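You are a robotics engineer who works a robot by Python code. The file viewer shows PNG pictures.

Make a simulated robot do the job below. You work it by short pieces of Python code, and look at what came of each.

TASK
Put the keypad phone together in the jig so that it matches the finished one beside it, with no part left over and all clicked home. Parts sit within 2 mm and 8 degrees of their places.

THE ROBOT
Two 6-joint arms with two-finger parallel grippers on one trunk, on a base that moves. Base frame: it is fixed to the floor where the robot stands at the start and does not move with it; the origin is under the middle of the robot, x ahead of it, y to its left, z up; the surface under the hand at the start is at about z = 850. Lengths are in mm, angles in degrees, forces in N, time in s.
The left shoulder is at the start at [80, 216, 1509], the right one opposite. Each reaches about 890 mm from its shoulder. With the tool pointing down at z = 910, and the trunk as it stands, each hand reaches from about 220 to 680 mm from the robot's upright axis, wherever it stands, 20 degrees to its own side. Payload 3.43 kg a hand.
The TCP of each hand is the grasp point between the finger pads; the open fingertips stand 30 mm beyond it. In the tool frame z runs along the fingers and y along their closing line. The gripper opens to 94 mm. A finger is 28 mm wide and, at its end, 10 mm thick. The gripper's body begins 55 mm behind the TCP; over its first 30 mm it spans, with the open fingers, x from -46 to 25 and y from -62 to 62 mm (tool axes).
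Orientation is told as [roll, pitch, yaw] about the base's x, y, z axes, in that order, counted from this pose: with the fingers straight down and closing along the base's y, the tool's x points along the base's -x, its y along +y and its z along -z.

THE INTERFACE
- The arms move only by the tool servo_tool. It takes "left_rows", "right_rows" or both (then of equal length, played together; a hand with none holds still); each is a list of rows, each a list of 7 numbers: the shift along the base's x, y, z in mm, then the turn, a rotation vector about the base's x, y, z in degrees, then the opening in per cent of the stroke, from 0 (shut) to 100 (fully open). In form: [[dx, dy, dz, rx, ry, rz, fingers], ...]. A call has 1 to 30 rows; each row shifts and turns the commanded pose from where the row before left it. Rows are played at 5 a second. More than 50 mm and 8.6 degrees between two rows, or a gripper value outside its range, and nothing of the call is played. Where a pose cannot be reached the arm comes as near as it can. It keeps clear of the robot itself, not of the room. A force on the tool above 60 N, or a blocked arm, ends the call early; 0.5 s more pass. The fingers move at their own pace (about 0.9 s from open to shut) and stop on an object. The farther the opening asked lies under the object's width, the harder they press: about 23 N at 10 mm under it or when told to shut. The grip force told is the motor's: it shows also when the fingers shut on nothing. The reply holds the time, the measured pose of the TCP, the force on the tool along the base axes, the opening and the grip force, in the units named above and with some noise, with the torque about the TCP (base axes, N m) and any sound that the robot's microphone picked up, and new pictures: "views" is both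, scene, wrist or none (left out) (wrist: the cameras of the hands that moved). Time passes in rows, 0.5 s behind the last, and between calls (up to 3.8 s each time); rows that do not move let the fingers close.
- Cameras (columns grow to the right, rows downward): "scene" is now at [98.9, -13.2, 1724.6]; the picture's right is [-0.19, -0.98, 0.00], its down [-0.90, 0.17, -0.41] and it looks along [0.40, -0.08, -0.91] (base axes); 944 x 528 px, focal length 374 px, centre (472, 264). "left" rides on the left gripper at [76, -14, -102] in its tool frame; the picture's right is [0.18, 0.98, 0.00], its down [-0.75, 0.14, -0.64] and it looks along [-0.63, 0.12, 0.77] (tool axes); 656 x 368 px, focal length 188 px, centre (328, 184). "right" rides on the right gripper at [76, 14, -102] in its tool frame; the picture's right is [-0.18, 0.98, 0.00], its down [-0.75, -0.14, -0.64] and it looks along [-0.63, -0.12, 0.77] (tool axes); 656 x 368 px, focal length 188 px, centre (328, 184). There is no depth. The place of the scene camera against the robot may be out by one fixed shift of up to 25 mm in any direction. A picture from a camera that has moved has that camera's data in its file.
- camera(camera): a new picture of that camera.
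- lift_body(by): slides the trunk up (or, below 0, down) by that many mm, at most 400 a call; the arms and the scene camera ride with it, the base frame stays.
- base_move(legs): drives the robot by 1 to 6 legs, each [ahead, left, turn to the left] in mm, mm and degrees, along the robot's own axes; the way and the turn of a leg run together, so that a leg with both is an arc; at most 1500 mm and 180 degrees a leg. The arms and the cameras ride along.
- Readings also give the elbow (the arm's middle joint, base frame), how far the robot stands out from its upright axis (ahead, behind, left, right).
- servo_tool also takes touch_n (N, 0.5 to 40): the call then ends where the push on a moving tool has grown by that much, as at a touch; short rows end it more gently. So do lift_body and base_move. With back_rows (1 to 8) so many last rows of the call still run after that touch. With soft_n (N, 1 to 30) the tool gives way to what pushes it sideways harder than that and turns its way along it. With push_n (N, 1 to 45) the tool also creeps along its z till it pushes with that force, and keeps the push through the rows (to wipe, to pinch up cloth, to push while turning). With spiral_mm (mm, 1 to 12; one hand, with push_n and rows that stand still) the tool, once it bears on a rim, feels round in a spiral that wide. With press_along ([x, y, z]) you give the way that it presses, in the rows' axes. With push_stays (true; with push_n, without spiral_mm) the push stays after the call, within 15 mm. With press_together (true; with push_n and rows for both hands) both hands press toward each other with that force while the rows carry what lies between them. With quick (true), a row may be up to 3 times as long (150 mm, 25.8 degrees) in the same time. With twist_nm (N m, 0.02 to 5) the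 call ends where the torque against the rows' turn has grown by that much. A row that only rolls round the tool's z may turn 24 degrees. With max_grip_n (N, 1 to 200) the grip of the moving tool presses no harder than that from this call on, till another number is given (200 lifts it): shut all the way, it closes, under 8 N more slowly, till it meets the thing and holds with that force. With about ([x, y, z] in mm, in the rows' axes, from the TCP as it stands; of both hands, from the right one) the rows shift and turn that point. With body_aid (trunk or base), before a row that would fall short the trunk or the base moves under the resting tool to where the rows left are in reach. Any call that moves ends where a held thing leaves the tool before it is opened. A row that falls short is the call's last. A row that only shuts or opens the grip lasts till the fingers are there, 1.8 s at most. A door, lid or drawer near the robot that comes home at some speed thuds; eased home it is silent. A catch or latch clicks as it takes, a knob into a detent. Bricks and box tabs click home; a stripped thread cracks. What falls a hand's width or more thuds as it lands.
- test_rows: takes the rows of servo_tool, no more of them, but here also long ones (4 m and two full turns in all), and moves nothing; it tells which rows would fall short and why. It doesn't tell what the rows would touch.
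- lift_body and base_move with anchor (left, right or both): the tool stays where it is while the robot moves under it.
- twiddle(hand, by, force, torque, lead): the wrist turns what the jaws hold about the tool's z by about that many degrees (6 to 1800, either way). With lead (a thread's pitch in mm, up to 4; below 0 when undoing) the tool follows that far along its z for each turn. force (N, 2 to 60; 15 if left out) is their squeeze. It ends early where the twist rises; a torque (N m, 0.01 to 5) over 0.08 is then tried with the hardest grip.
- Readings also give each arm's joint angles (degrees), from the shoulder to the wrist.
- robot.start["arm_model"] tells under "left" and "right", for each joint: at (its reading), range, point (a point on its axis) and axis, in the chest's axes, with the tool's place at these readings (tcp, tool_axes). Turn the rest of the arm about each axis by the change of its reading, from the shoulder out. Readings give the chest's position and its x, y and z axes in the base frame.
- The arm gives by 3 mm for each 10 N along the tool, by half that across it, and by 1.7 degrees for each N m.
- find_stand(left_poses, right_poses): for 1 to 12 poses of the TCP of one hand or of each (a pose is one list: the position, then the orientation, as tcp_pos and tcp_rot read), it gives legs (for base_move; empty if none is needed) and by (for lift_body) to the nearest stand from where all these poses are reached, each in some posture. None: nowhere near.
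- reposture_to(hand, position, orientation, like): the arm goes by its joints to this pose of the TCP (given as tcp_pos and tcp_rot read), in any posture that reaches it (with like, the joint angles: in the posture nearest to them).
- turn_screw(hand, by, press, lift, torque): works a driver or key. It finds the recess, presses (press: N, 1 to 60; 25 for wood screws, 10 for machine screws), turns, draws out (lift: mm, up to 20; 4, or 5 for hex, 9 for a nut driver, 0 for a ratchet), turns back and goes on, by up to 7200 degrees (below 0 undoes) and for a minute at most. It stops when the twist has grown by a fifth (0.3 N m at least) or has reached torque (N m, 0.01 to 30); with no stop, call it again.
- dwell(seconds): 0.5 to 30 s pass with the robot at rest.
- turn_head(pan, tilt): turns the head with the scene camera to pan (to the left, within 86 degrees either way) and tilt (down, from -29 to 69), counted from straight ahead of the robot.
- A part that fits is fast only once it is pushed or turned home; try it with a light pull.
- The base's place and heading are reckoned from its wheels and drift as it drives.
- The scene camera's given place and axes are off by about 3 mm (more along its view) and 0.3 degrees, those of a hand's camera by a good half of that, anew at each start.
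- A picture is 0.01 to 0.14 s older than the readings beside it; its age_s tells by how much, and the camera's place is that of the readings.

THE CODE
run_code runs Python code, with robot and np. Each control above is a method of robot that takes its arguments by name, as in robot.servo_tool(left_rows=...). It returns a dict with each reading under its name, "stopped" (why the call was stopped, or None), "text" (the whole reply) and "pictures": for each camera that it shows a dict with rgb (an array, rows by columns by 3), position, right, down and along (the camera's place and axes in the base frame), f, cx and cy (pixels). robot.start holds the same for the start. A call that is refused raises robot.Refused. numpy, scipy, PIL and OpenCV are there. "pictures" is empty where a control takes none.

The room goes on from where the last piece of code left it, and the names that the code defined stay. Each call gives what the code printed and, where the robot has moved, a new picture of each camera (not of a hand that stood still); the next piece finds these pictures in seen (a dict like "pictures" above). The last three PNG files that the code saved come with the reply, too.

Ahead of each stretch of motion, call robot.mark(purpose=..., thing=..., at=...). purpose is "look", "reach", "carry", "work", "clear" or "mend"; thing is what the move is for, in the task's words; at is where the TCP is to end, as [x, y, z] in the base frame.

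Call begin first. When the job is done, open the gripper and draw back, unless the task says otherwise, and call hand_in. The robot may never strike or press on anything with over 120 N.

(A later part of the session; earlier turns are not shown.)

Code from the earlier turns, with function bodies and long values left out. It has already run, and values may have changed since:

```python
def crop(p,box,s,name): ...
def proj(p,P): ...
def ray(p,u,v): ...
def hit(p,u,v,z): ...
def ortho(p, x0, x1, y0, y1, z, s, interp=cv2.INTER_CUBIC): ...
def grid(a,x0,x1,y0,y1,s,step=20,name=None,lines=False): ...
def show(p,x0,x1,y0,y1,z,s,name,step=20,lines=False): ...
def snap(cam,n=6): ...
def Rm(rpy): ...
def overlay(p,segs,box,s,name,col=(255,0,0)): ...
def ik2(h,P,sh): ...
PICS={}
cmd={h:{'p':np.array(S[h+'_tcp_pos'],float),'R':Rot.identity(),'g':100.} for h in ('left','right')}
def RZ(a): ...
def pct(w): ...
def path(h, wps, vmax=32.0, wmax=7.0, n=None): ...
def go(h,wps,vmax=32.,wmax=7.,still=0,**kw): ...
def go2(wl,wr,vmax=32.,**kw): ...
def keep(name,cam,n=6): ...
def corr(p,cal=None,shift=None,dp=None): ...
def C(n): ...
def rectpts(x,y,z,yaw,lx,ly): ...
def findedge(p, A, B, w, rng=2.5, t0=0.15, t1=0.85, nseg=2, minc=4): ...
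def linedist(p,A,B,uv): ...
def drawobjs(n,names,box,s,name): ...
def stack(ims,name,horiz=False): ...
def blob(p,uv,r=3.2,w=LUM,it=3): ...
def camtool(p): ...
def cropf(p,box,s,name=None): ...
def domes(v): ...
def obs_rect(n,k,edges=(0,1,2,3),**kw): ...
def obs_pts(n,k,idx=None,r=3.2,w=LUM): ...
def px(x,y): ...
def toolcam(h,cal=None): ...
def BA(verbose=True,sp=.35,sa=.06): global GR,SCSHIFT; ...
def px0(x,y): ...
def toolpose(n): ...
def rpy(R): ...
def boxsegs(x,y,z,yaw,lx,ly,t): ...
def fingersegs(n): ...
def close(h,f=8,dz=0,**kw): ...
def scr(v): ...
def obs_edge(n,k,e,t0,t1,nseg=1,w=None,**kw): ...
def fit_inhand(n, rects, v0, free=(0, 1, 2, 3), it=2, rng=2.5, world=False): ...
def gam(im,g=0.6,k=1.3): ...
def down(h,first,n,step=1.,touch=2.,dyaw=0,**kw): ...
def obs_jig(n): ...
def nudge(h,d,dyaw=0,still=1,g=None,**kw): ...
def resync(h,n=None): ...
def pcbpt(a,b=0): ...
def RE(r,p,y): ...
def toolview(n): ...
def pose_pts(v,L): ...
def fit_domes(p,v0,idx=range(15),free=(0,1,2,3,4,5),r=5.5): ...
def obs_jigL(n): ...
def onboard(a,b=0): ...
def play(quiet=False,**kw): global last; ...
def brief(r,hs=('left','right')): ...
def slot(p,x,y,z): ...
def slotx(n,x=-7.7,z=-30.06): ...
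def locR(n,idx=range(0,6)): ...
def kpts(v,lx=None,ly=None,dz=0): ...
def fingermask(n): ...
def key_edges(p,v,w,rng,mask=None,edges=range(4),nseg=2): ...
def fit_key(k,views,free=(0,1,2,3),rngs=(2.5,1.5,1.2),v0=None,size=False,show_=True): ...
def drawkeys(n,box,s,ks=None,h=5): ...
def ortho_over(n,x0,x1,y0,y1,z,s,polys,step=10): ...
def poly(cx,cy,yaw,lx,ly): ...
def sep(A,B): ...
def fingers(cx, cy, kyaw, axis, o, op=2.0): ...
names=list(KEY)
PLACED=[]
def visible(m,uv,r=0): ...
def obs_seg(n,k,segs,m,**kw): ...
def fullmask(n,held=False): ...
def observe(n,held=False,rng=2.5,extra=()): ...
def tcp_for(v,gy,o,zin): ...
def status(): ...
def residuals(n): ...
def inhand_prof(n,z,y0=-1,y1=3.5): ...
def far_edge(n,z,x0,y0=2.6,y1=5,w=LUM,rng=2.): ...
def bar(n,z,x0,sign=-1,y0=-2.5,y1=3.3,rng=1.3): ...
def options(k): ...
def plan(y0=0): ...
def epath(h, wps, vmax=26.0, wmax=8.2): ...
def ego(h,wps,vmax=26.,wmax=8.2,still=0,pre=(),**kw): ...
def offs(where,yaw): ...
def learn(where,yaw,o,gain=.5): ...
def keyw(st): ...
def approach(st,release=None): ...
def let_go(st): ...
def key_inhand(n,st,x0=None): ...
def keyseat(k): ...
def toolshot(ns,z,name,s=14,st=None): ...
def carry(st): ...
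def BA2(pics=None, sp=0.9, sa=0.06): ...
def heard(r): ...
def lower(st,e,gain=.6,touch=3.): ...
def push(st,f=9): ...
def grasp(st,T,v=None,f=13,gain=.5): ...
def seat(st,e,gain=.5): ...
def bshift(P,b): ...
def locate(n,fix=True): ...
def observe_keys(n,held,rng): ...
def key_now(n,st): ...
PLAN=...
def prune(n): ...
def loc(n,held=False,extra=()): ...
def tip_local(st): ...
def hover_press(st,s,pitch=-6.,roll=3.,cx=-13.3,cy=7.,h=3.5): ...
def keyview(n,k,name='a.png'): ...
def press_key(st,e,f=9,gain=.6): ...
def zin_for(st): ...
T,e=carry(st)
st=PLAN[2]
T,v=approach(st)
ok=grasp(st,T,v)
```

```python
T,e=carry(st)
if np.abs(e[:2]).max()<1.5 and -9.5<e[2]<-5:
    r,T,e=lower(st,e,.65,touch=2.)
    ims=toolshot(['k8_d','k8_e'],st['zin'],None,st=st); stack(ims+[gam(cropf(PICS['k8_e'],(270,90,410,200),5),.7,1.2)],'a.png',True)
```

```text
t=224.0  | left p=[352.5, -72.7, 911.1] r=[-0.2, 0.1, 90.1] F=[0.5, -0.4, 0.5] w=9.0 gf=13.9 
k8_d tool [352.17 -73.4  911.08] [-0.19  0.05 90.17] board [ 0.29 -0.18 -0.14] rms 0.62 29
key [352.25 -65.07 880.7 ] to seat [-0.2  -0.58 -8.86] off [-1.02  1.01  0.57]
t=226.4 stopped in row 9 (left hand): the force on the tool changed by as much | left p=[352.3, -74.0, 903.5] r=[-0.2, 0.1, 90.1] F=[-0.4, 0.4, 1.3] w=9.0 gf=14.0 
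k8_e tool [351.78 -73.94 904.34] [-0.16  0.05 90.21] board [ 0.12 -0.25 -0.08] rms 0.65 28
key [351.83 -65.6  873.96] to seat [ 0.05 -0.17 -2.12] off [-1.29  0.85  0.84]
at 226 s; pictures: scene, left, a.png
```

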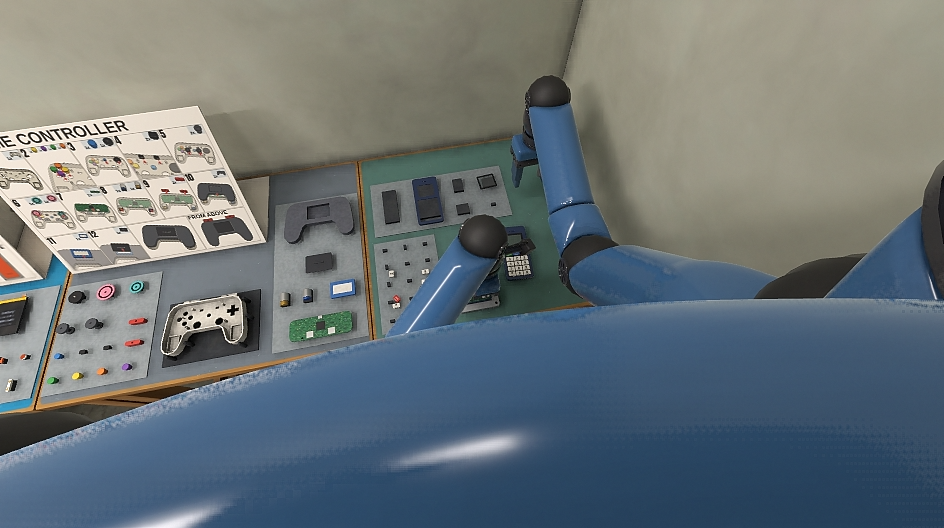

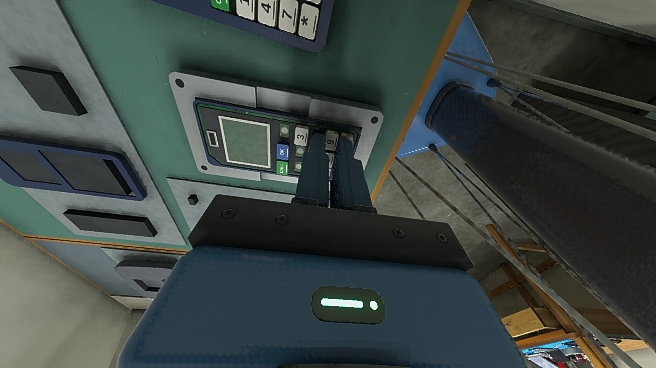

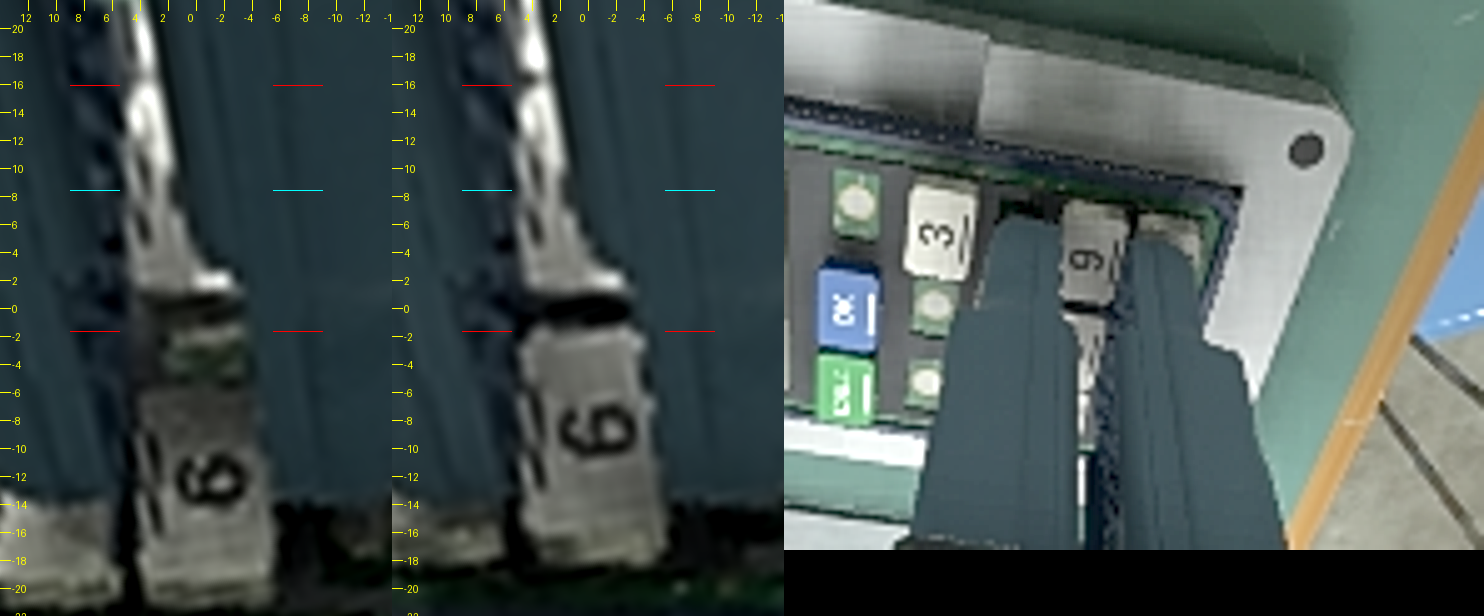

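```python
e=hover_press(st,-1,6,2,cx=13.3,cy=5.5,h=2.5)
if np.abs(e[:2]).max()<2 and -6.5<e[2]<-2: ok,e=press_key(st,e)
```

```text
t=228.3  | left p=[341.5, -75.6, 910.1] r=[1.9, 6.0, 90.2] F=[-0.3, -0.2, 0.5] w=13.2 gf=0.1 
k8_g tool [341.07 -75.56 910.37] [ 1.91  5.91 90.33] board [-0.41 -0.17 -0.19] rms 0.61 28
tip to key [-0.88  0.02 -4.74] off [-1.04  0.86  0.72]
t=231.1 stopped in row 12 (left hand): the force on the tool changed by as muc | left p=[340.7, -75.2, 906.8] r=[1.8, 5.9, 90.2] F=[-0.6, 0.6, 0.8] w=13.1 gf=0.0 HEARD: SNAP
k8_h tool [340.36 -75.89 905.67] [ 1.96  5.83 90.31] board [-0.4  -0.16 -0.25] rms 0.59 27
snap True tip to key [-0.13  0.36 -0.04]
at 231 s; pictures: scene, left, a.png
```

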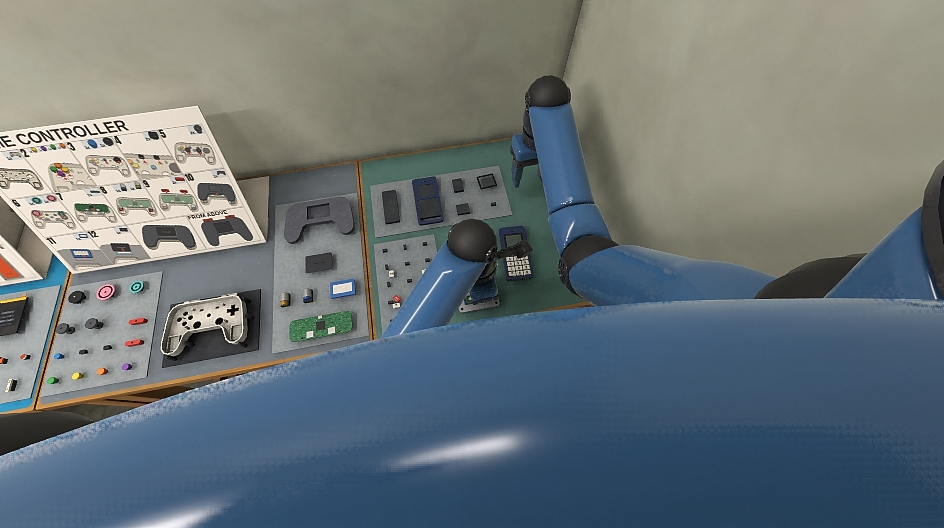

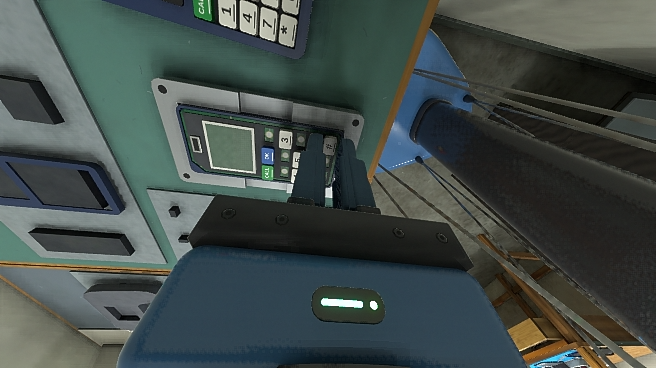

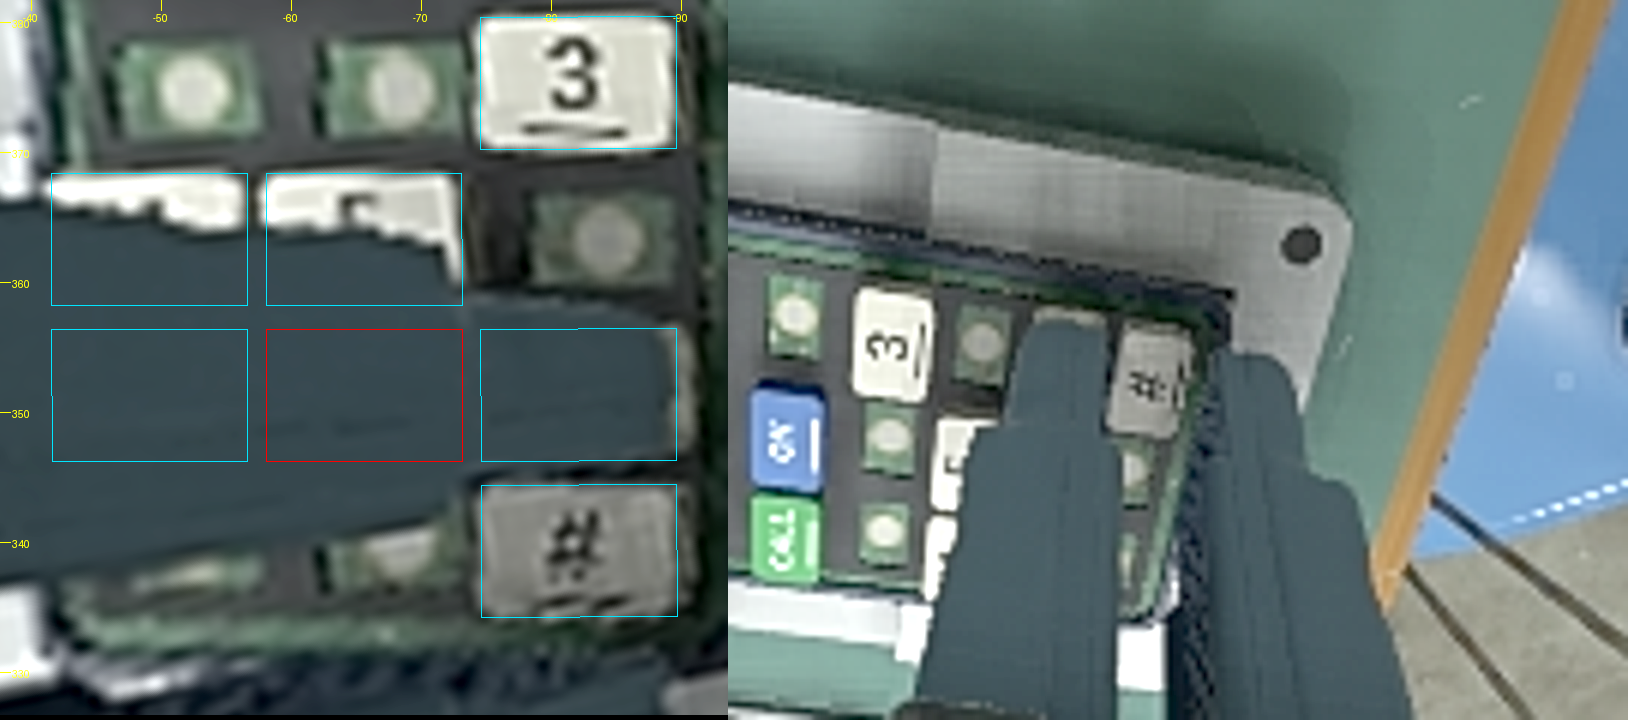

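```python
st=PLAN[3]; T,v=approach(st)
```

```text
t=233.5  | left p=[374.0, 49.4, 898.8] r=[-0.2, 0.0, 73.9] F=[0.2, 0.0, 0.3] w=19.4 gf=0.0 
k1_a tool [373.31  47.89 898.45] [-0.12 -0.04 74.07] board [0. 0. 0.] rms 0.59 28
off [-0.85  0.43 -1.86]
1 [371.48  42.54 857.4  -15.68   0.     0.  ] [] n 8 med 0.08
   was [371.6   42.4  857.4  -16.25   0.     0.  ]
at 234 s; pictures: scene, left, a.png
```

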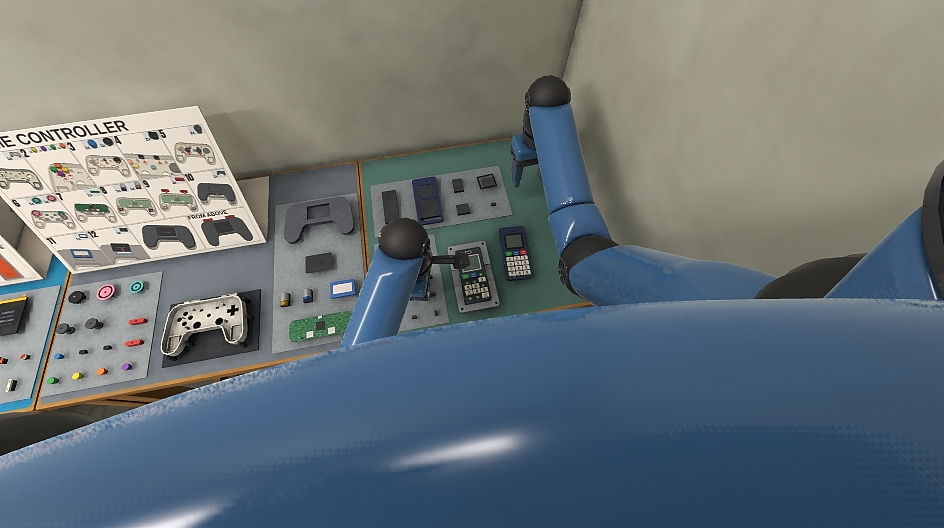

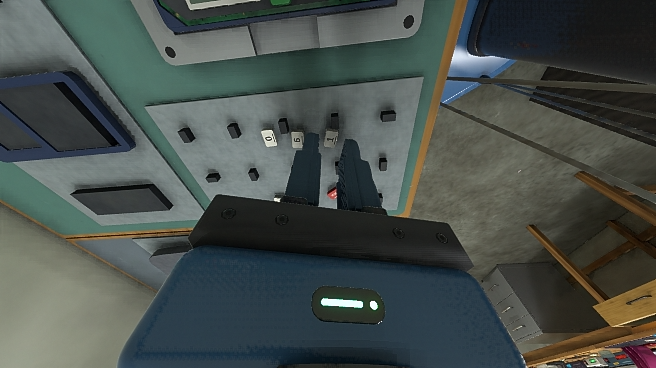

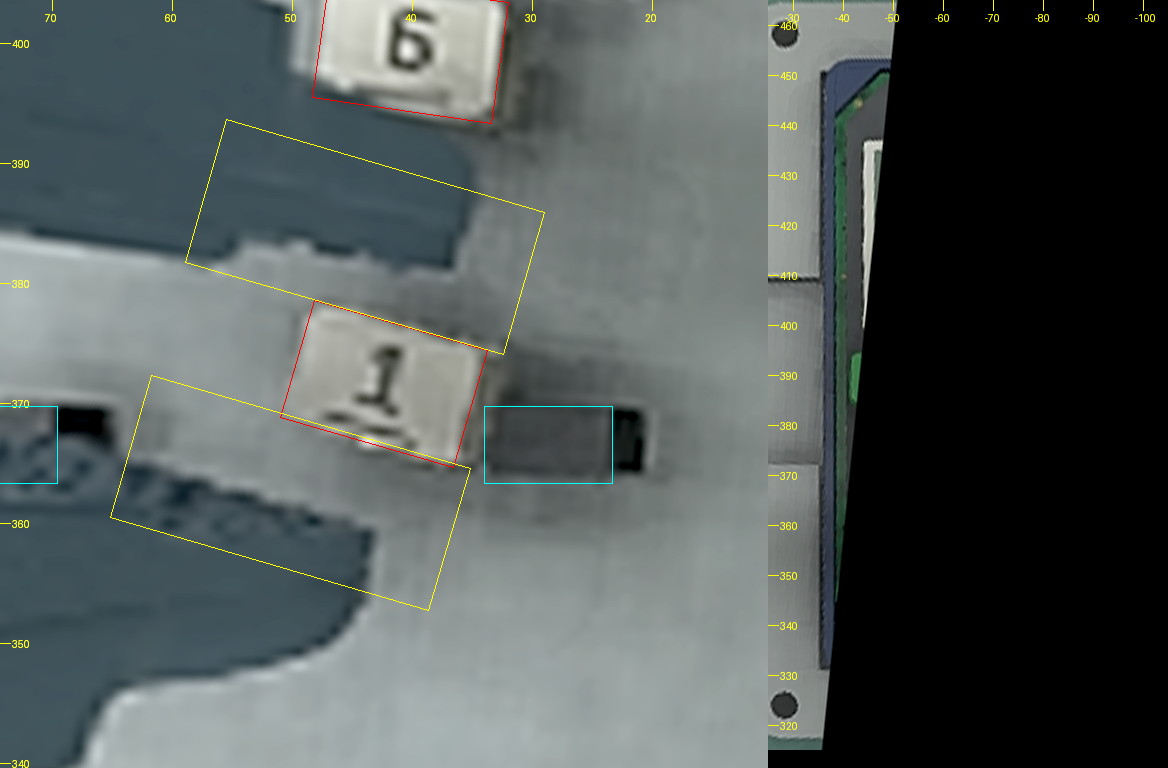

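```python
st['o']=6.7; st['gy']=74.1
ok=grasp(st,T,v); print(ok,st)
```

```text
t=235.3  | left p=[373.1, 49.1, 887.3] r=[-0.1, 0.0, 73.9] F=[-0.7, 0.1, -0.1] w=14.2 gf=0.0 
k1_b tool [373.32  48.81 887.16] [-0.03 -0.03 74.08] board [0. 0. 0.] rms 0.65 28
want [373.35  48.94 888.  ] off [-0.9   0.43 -1.93]
t=236.4  | left p=[373.7, 49.4, 887.5] r=[-0.1, 0.0, 73.9] F=[0.0, 0.5, 1.0] w=8.9 gf=13.3 
k1_c tool [373.73  48.8  887.83] [-0.    0.04 74.1 ] board [0. 0. 0.] rms 0.72 28
in hand by world [ -6.65   0.4  -30.43] by edge -6.67 w 8.9
True {'k': '1', 'gy': 74.1, 'py': 90, 'o': 6.7, 'axis': 1, 'dy': 0, 'clr': 2.7, 'drop': True, 'zin': -30.43140322162317, 'xin': -6.661358982218133}
at 236 s; pictures: scene, left, b.png
```

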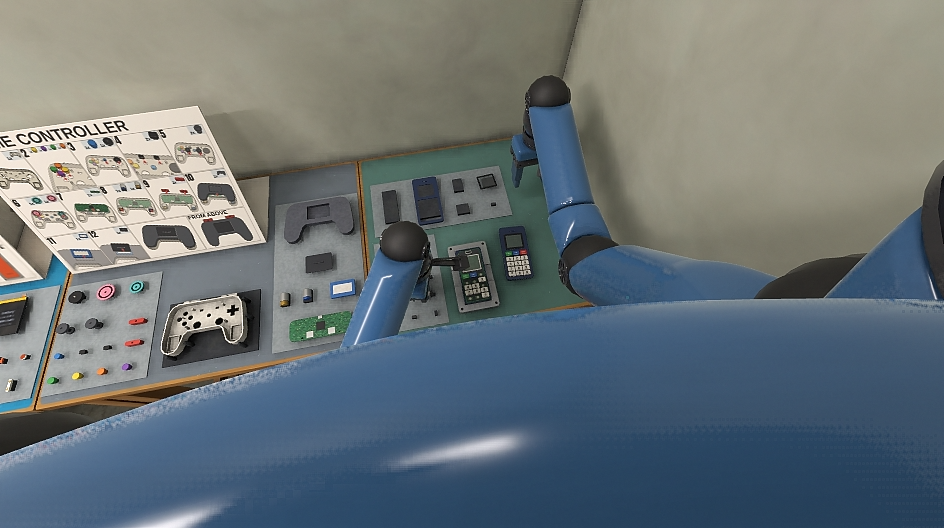

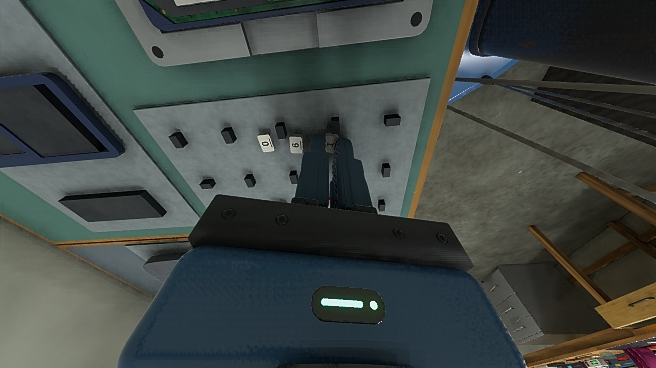

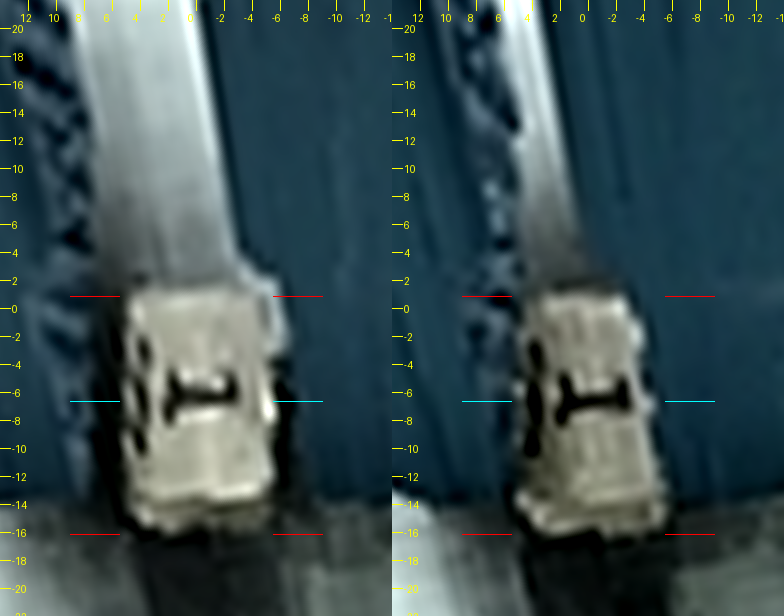

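```python
def to_touch(st):
    k=st['k']; T,e=carry(st)
    if np.abs(e[:2]).max()<1.5 and -10<e[2]<-5:
        r,T,e=lower(st,e,.65,touch=2.)
        ims=toolshot(['k%s_d'%k,'k%s_e'%k],st['zin'],None,st=st); stack(ims+[gam(cropf(PICS['k%s_e'%k],(270,90,410,200),5),.7,1.2)],'a.png',True)
    return T,e
T,e=to_touch(st)
```

```text
t=238.5  | left p=[377.6, -41.0, 909.6] r=[-0.1, 0.0, 90.0] F=[0.4, 0.0, -0.4] w=8.9 gf=13.2 
k1_d tool [375.84 -42.49 908.92] [-0.13 -0.07 90.03] board [-0.42 -0.14 -0.24] rms 0.8 50
key [375.91 -49.11 878.48] to seat [-0.58  0.08 -6.64] off [-1.13  0.51 -1.65]
t=240.4 stopped in row 7 (left hand): the force on the tool changed by as much | left p=[375.4, -41.6, 904.7] r=[-0.1, 0.0, 89.9] F=[-0.1, 0.0, 2.2] w=8.9 gf=13.5 
k1_e tool [375.42 -42.46 904.36] [-0.03 -0.07 90.02] board [-0.38 -0.06 -0.32] rms 0.85 48
key [375.44 -49.09 873.92] to seat [-0.04  0.16 -2.08] off [-1.18  0.49 -0.34]
at 240 s; pictures: scene, left, a.png
```

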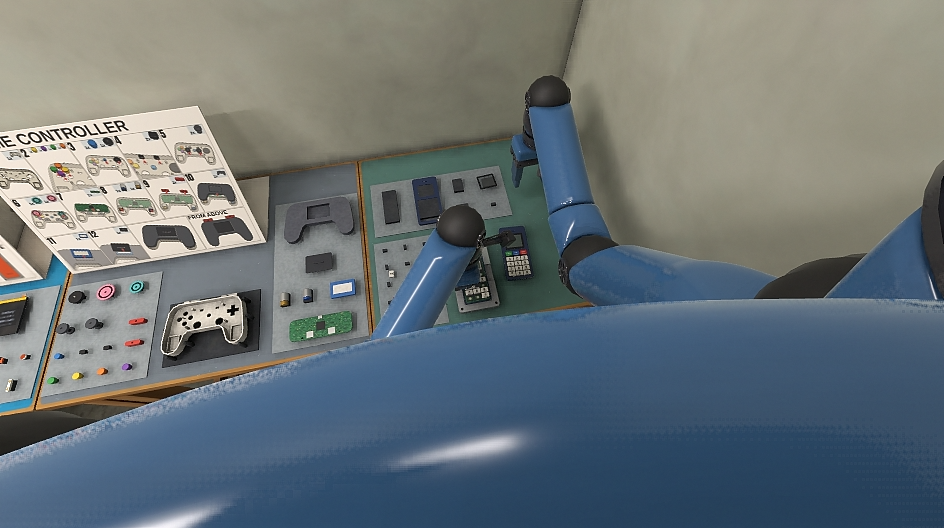

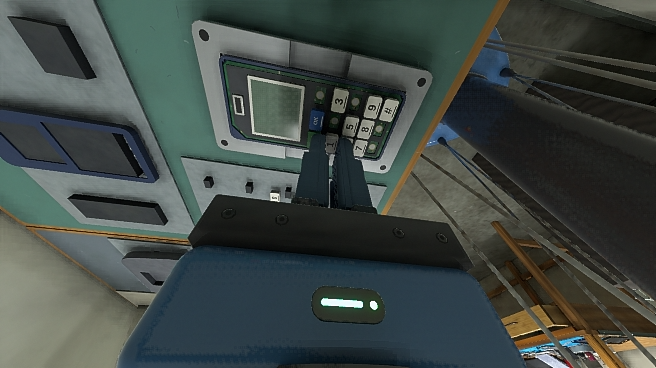

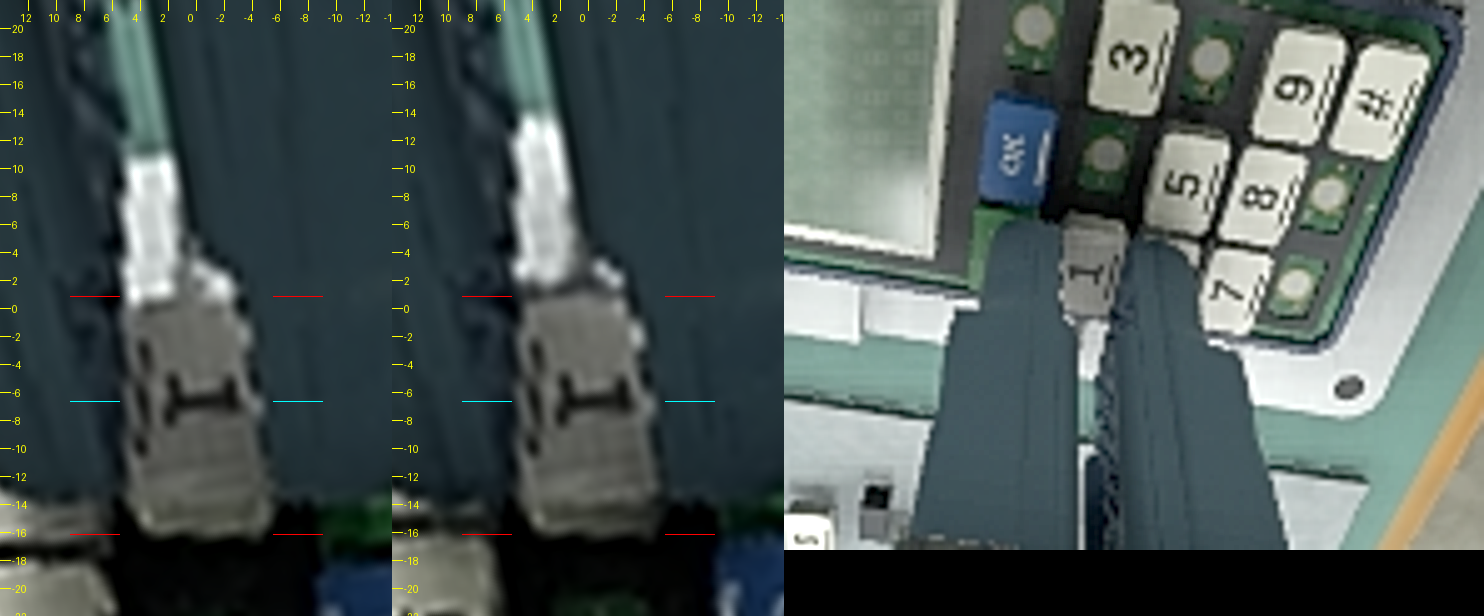

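```python
e=hover_press(st,1,0,2,cx=-5,cy=6.5,h=2.5)
if np.abs(e[:2]).max()<2 and -6.5<e[2]<-2: ok,e=press_key(st,e)
```

```text
t=242.4  | left p=[387.4, -44.2, 907.7] r=[-2.1, 0.2, 90.4] F=[0.6, 0.1, -0.8] w=13.2 gf=0.1 
k1_g tool [387.52 -44.04 908.21] [-2.1   0.04 90.45] board [-0.54 -0.08 -0.35] rms 1.02 45
tip to key [-0.2   0.22 -3.71] off [-1.25  0.44 -0.28]
t=245.1 stopped in row 11 (left hand): the force on the tool changed by as muc | left p=[387.4, -42.4, 903.3] r=[-2.1, 0.1, 90.4] F=[-0.6, 0.8, 1.8] w=13.4 gf=0.1 HEARD: SNAP
k1_h tool [387.8  -44.04 904.43] [-1.88 -0.01 90.43] board [-0.2   0.02 -0.38] rms 1.03 49
snap True tip to key [-0.01  0.29  0.03]
at 245 s; pictures: scene, left, a.png
```

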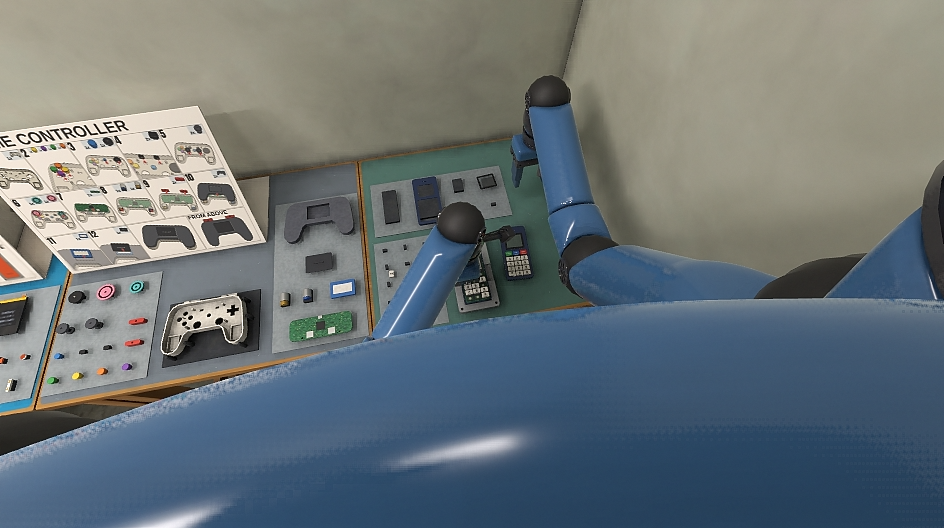

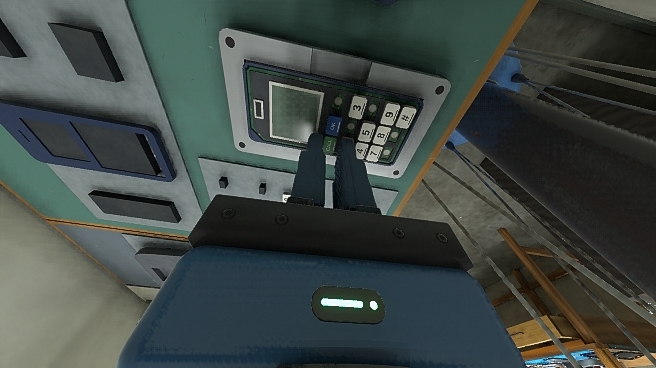

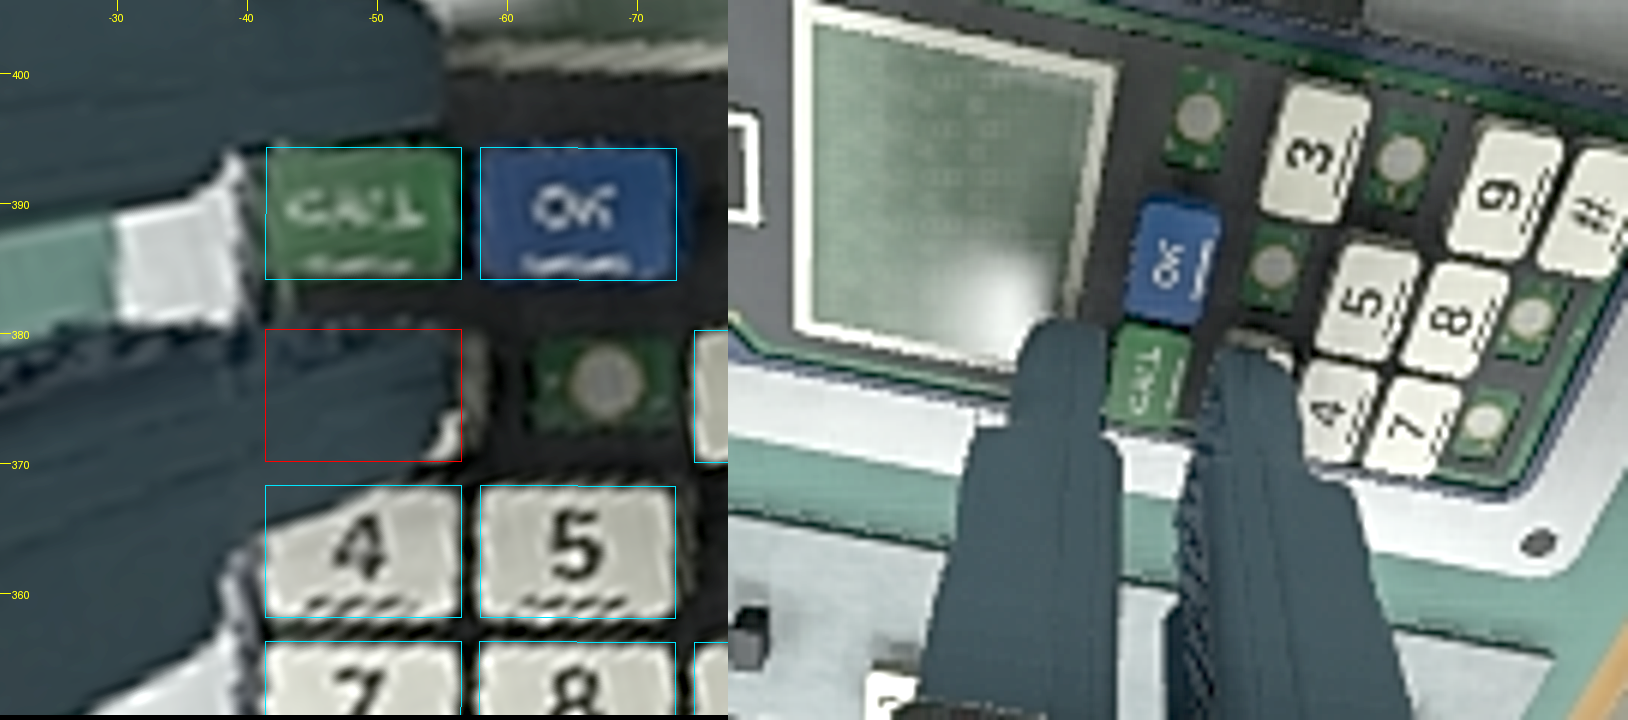

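```python
P2=plan(90)
for k in ('2','6','*','END','0'):
    print(k,[(a['axis'],a['o'],a['dy'],a['clr'],round(a['c'],2),[names[j] for j in range(15) if a['pb']>>j&1 and names[j] not in PLACED]) for a in options(k)])
```

```text
cost 5.84
{'k': '2', 'gy': 86.2, 'py': 0, 'o': -12.0, 'axis': 0, 'dy': 3, 'clr': 2.4, 'drop': True}
{'k': '*', 'gy': 2.4, 'py': 0, 'o': -10.0, 'axis': 0, 'dy': 0, 'clr': 2.7, 'drop': False}
{'k': '0', 'gy': 1.6, 'py': 0, 'o': 5.0, 'axis': 0, 'dy': 0, 'clr': 2.8, 'drop': True}
{'k': '6', 'gy': -8.2, 'py': 0, 'o': -10.0, 'axis': 0, 'dy': 0, 'clr': 2.8, 'drop': True}
{'k': 'END', 'gy': -58.5, 'py': 0, 'o': 1.0, 'axis': 0, 'dy': -3, 'clr': 2.8, 'drop': True}
2 [(0, -12.0, 3, 2.4, np.float64(0.29), []), (1, 4.0, 3, 1.2, np.float64(0.5), [])]
6 [(0, -10.0, 0, 2.8, np.float64(0.02), []), (0, -8.0, -6, 1.8, np.float64(0.45), []), (1, 10.0, 6, 2.3, np.float64(0.41), ['0']), (1, 12.0, 0, 3.0, np.float64(0.26), ['0'])]
* [(0, -10.0, 0, 2.7, np.float64(0.02), []), (0, -8.0, 6, 1.5, np.float64(0.53), []), (1, -12.0, 0, 3.2, np.float64(0.26), ['END']), (1, -10.0, -3, 1.8, np.float64(0.47), ['END'])]
END [(0, -6.0, -6, 1.1, np.float64(0.64), ['*']), (0, -4.0, -6, 1.2, np.float64(0.6), ['*']), (0, -1.0, -6, 2.7, np.float64(0.22), ['*']), (0, 0.0, -3, 2.3, np.float64(0.16), ['*']), (0, 1.0, -3, 2.8, np.float64(0.11), ['*']), (0, 2.0, 0, 1.9, np.float64(0.17), ['*'])]
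0 [(0, 3.0, 6, 1.7, np.float64(0.46), []), (0, 5.0, 0, 2.8, np.float64(0.01), []), (0, 9.0, -6, 1.5, np.float64(0.53), []), (1, 12.0, -6, 2.0, np.float64(0.64), ['6'])]
at 245 s; pictures: none, as the robot has not moved
```

```python
PLAN2=P2; st=PLAN2[0]; T,v=approach(st)
```

```text
t=247.5  | left p=[431.3, 98.7, 901.6] r=[0.1, 0.0, 86.1] F=[0.2, -0.9, -0.6] w=24.2 gf=0.0 
k2_a tool [432.41  98.23 901.69] [ 0.2   0.11 86.14] board [0. 0. 0.] rms 0.24 18
off [-0.15 -0.08  0.56]
2 [432.88 110.63 857.4   82.17   0.     0.  ] [] n 8 med 0.03
   was [432.46 110.85 857.4   83.23   0.     0.  ]
at 248 s; pictures: scene, left, a.png
```

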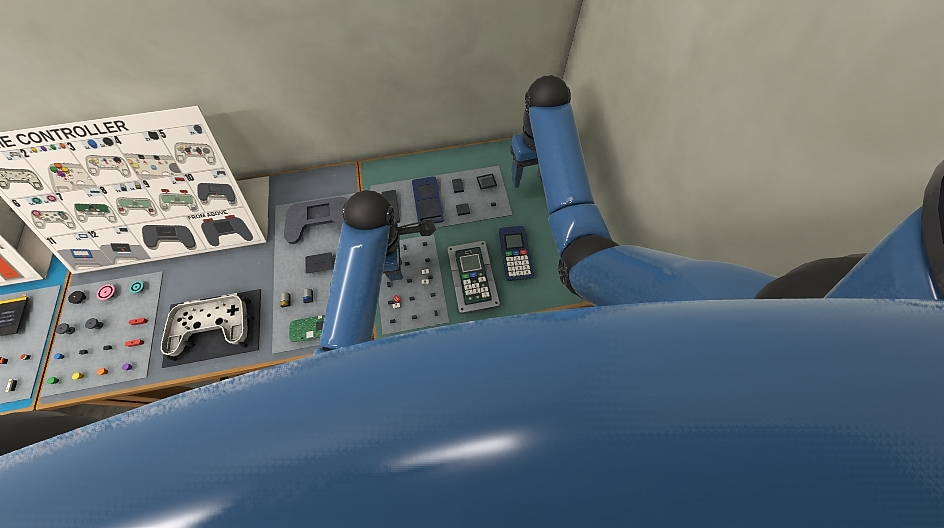

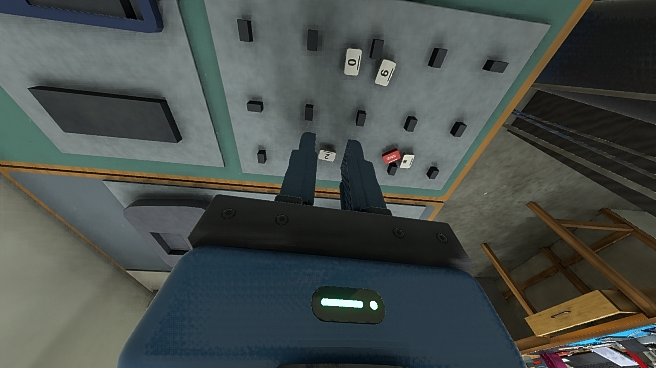

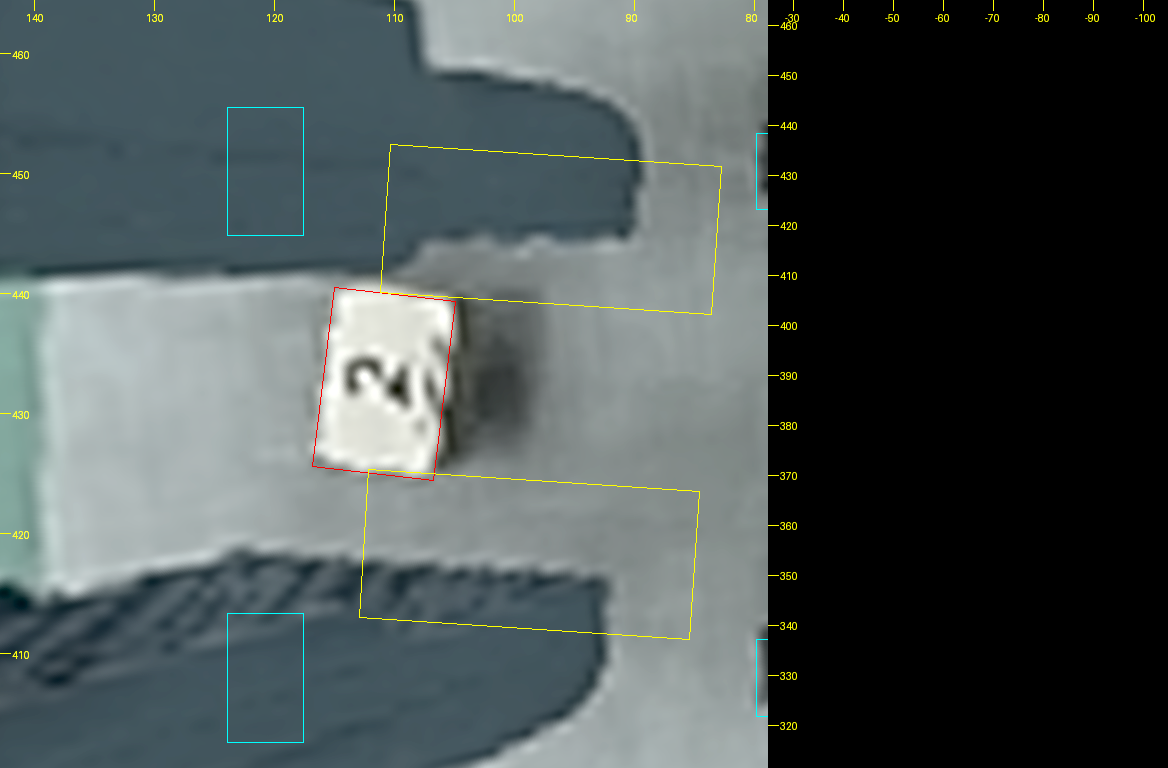

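```python
st['o']=-11.5; st['gy']=85.8
ok=grasp(st,T,v); print(ok,st)
```

```text
t=249.3  | left p=[431.8, 101.0, 887.6] r=[0.1, 0.0, 86.1] F=[0.3, 0.5, 0.8] w=19.1 gf=0.1 
k2_b tool [432.33  99.18 888.5 ] [ 0.18  0.02 86.14] board [0. 0. 0.] rms 0.17 19
want [431.9   99.23 888.  ] off [-0.09  0.2   0.22]
t=250.8  | left p=[431.6, 101.1, 887.5] r=[0.1, 0.1, 85.5] F=[-0.3, -0.2, 0.1] w=14.4 gf=12.1 
k2_c tool [432.1   99.43 888.42] [ 0.2   0.05 85.69] board [0. 0. 0.] rms 0.3 19
in hand by world [ 11.31   0.1  -31.02] by edge 11.76 w 14.4
True {'k': '2', 'gy': 85.8, 'py': 0, 'o': -11.5, 'axis': 0, 'dy': 3, 'clr': 2.4, 'drop': True, 'zin': -31.016360563774636, 'xin': 11.535860912031545}
at 251 s; pictures: scene, left, b.png
```

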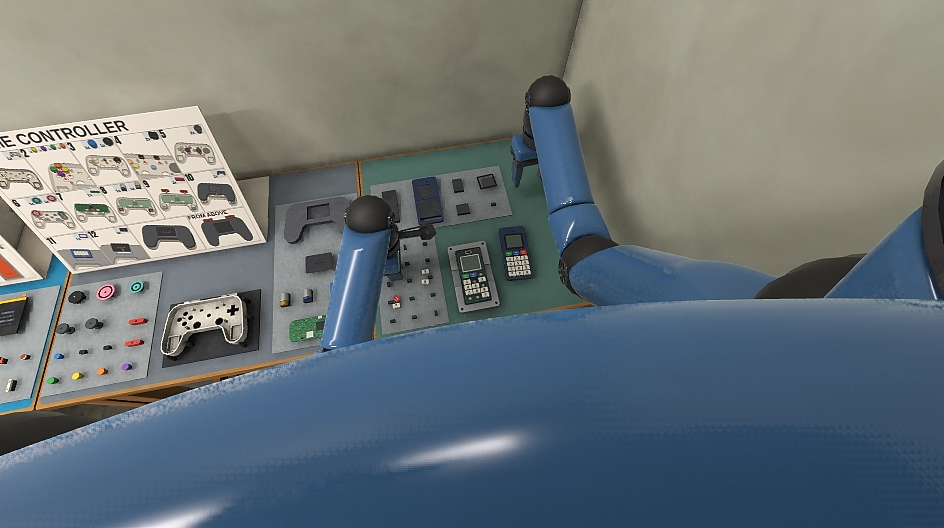

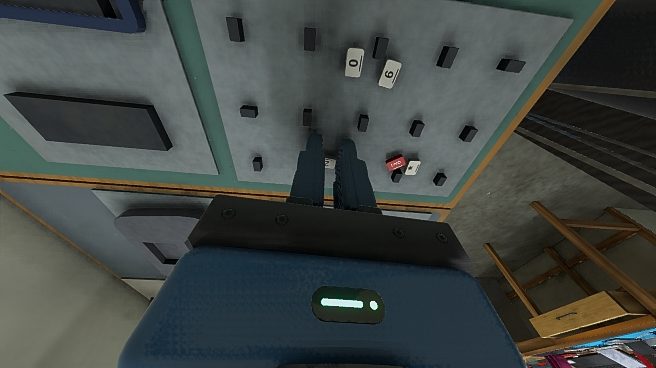

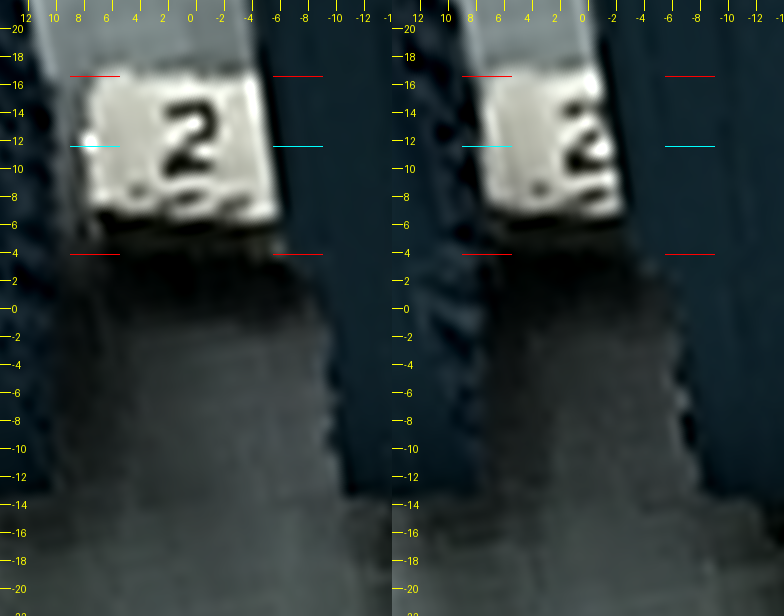

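```python
T,e=carry(st)
print('edge',key_inhand('k2_d',st))
```

```text
t=254.0  | left p=[363.6, -66.2, 911.5] r=[-0.2, 0.0, 0.3] F=[-0.9, 0.9, 0.1] w=14.4 gf=12.5 
k2_d tool [364.74 -66.2  911.83] [ 0.01 -0.03  0.48] board [-0.14  0.12  0.09] rms 0.28 35
key [376.29 -66.1  880.82] to seat [-0.67  0.73 -8.98] off [-0.79  0.14  0.58]
code60:7: RuntimeWarning: invalid value encountered in scalar divide
  return (ww@xs)/ww.sum()
edge nan
at 254 s; pictures: scene, left, a.png
```

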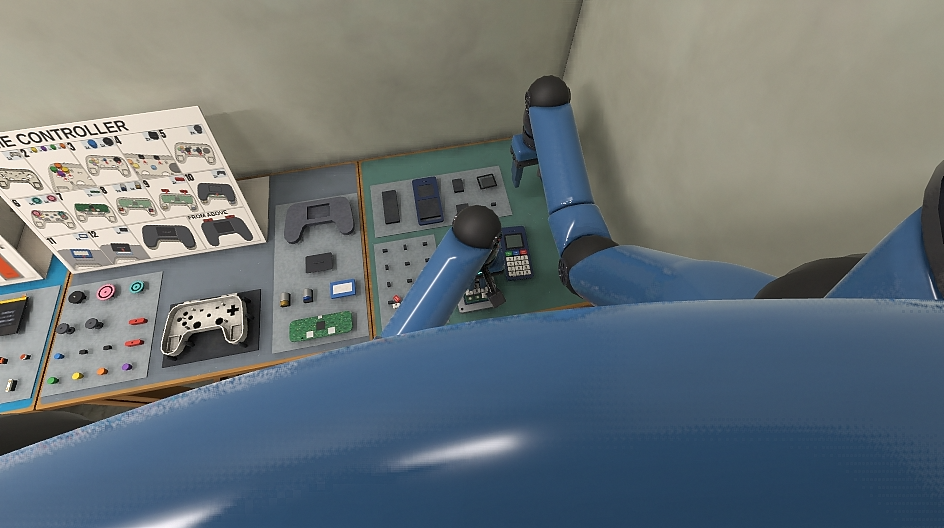

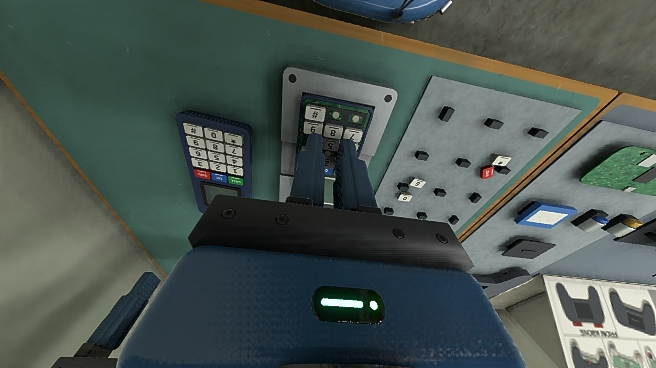

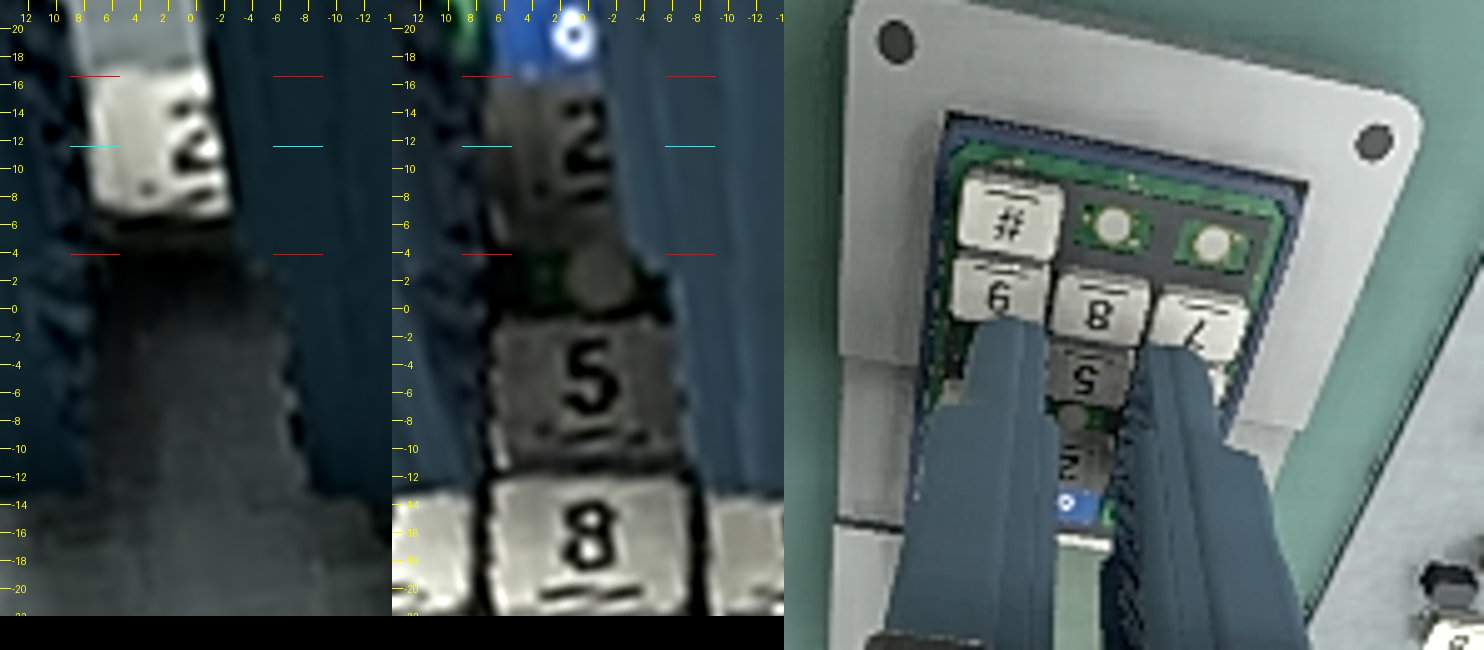

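```python
r,T,e=lower(st,e,.7,touch=2.); k='2'
ims=toolshot(['k%s_d'%k,'k%s_e'%k],st['zin'],None,st=st); stack(ims+[gam(cropf(PICS['k%s_e'%k],(270,90,410,200),5),.7,1.2)],'a.png',True)
```

```text
t=256.8 stopped in row 11 (left hand): the force on the tool changed by as muc | left p=[364.2, -64.9, 904.2] r=[-0.2, 0.0, 0.3] F=[0.2, 0.5, 1.7] w=14.4 gf=11.9 
k2_e tool [364.51 -65.42 904.31] [-0.02  0.01  0.49] board [-0.05  0.11  0.06] rms 0.29 33
key [376.04 -65.34 873.3 ] to seat [-0.33 -0.03 -1.46] off [-0.55  0.41  0.11]
at 257 s; pictures: scene, left, a.png
```

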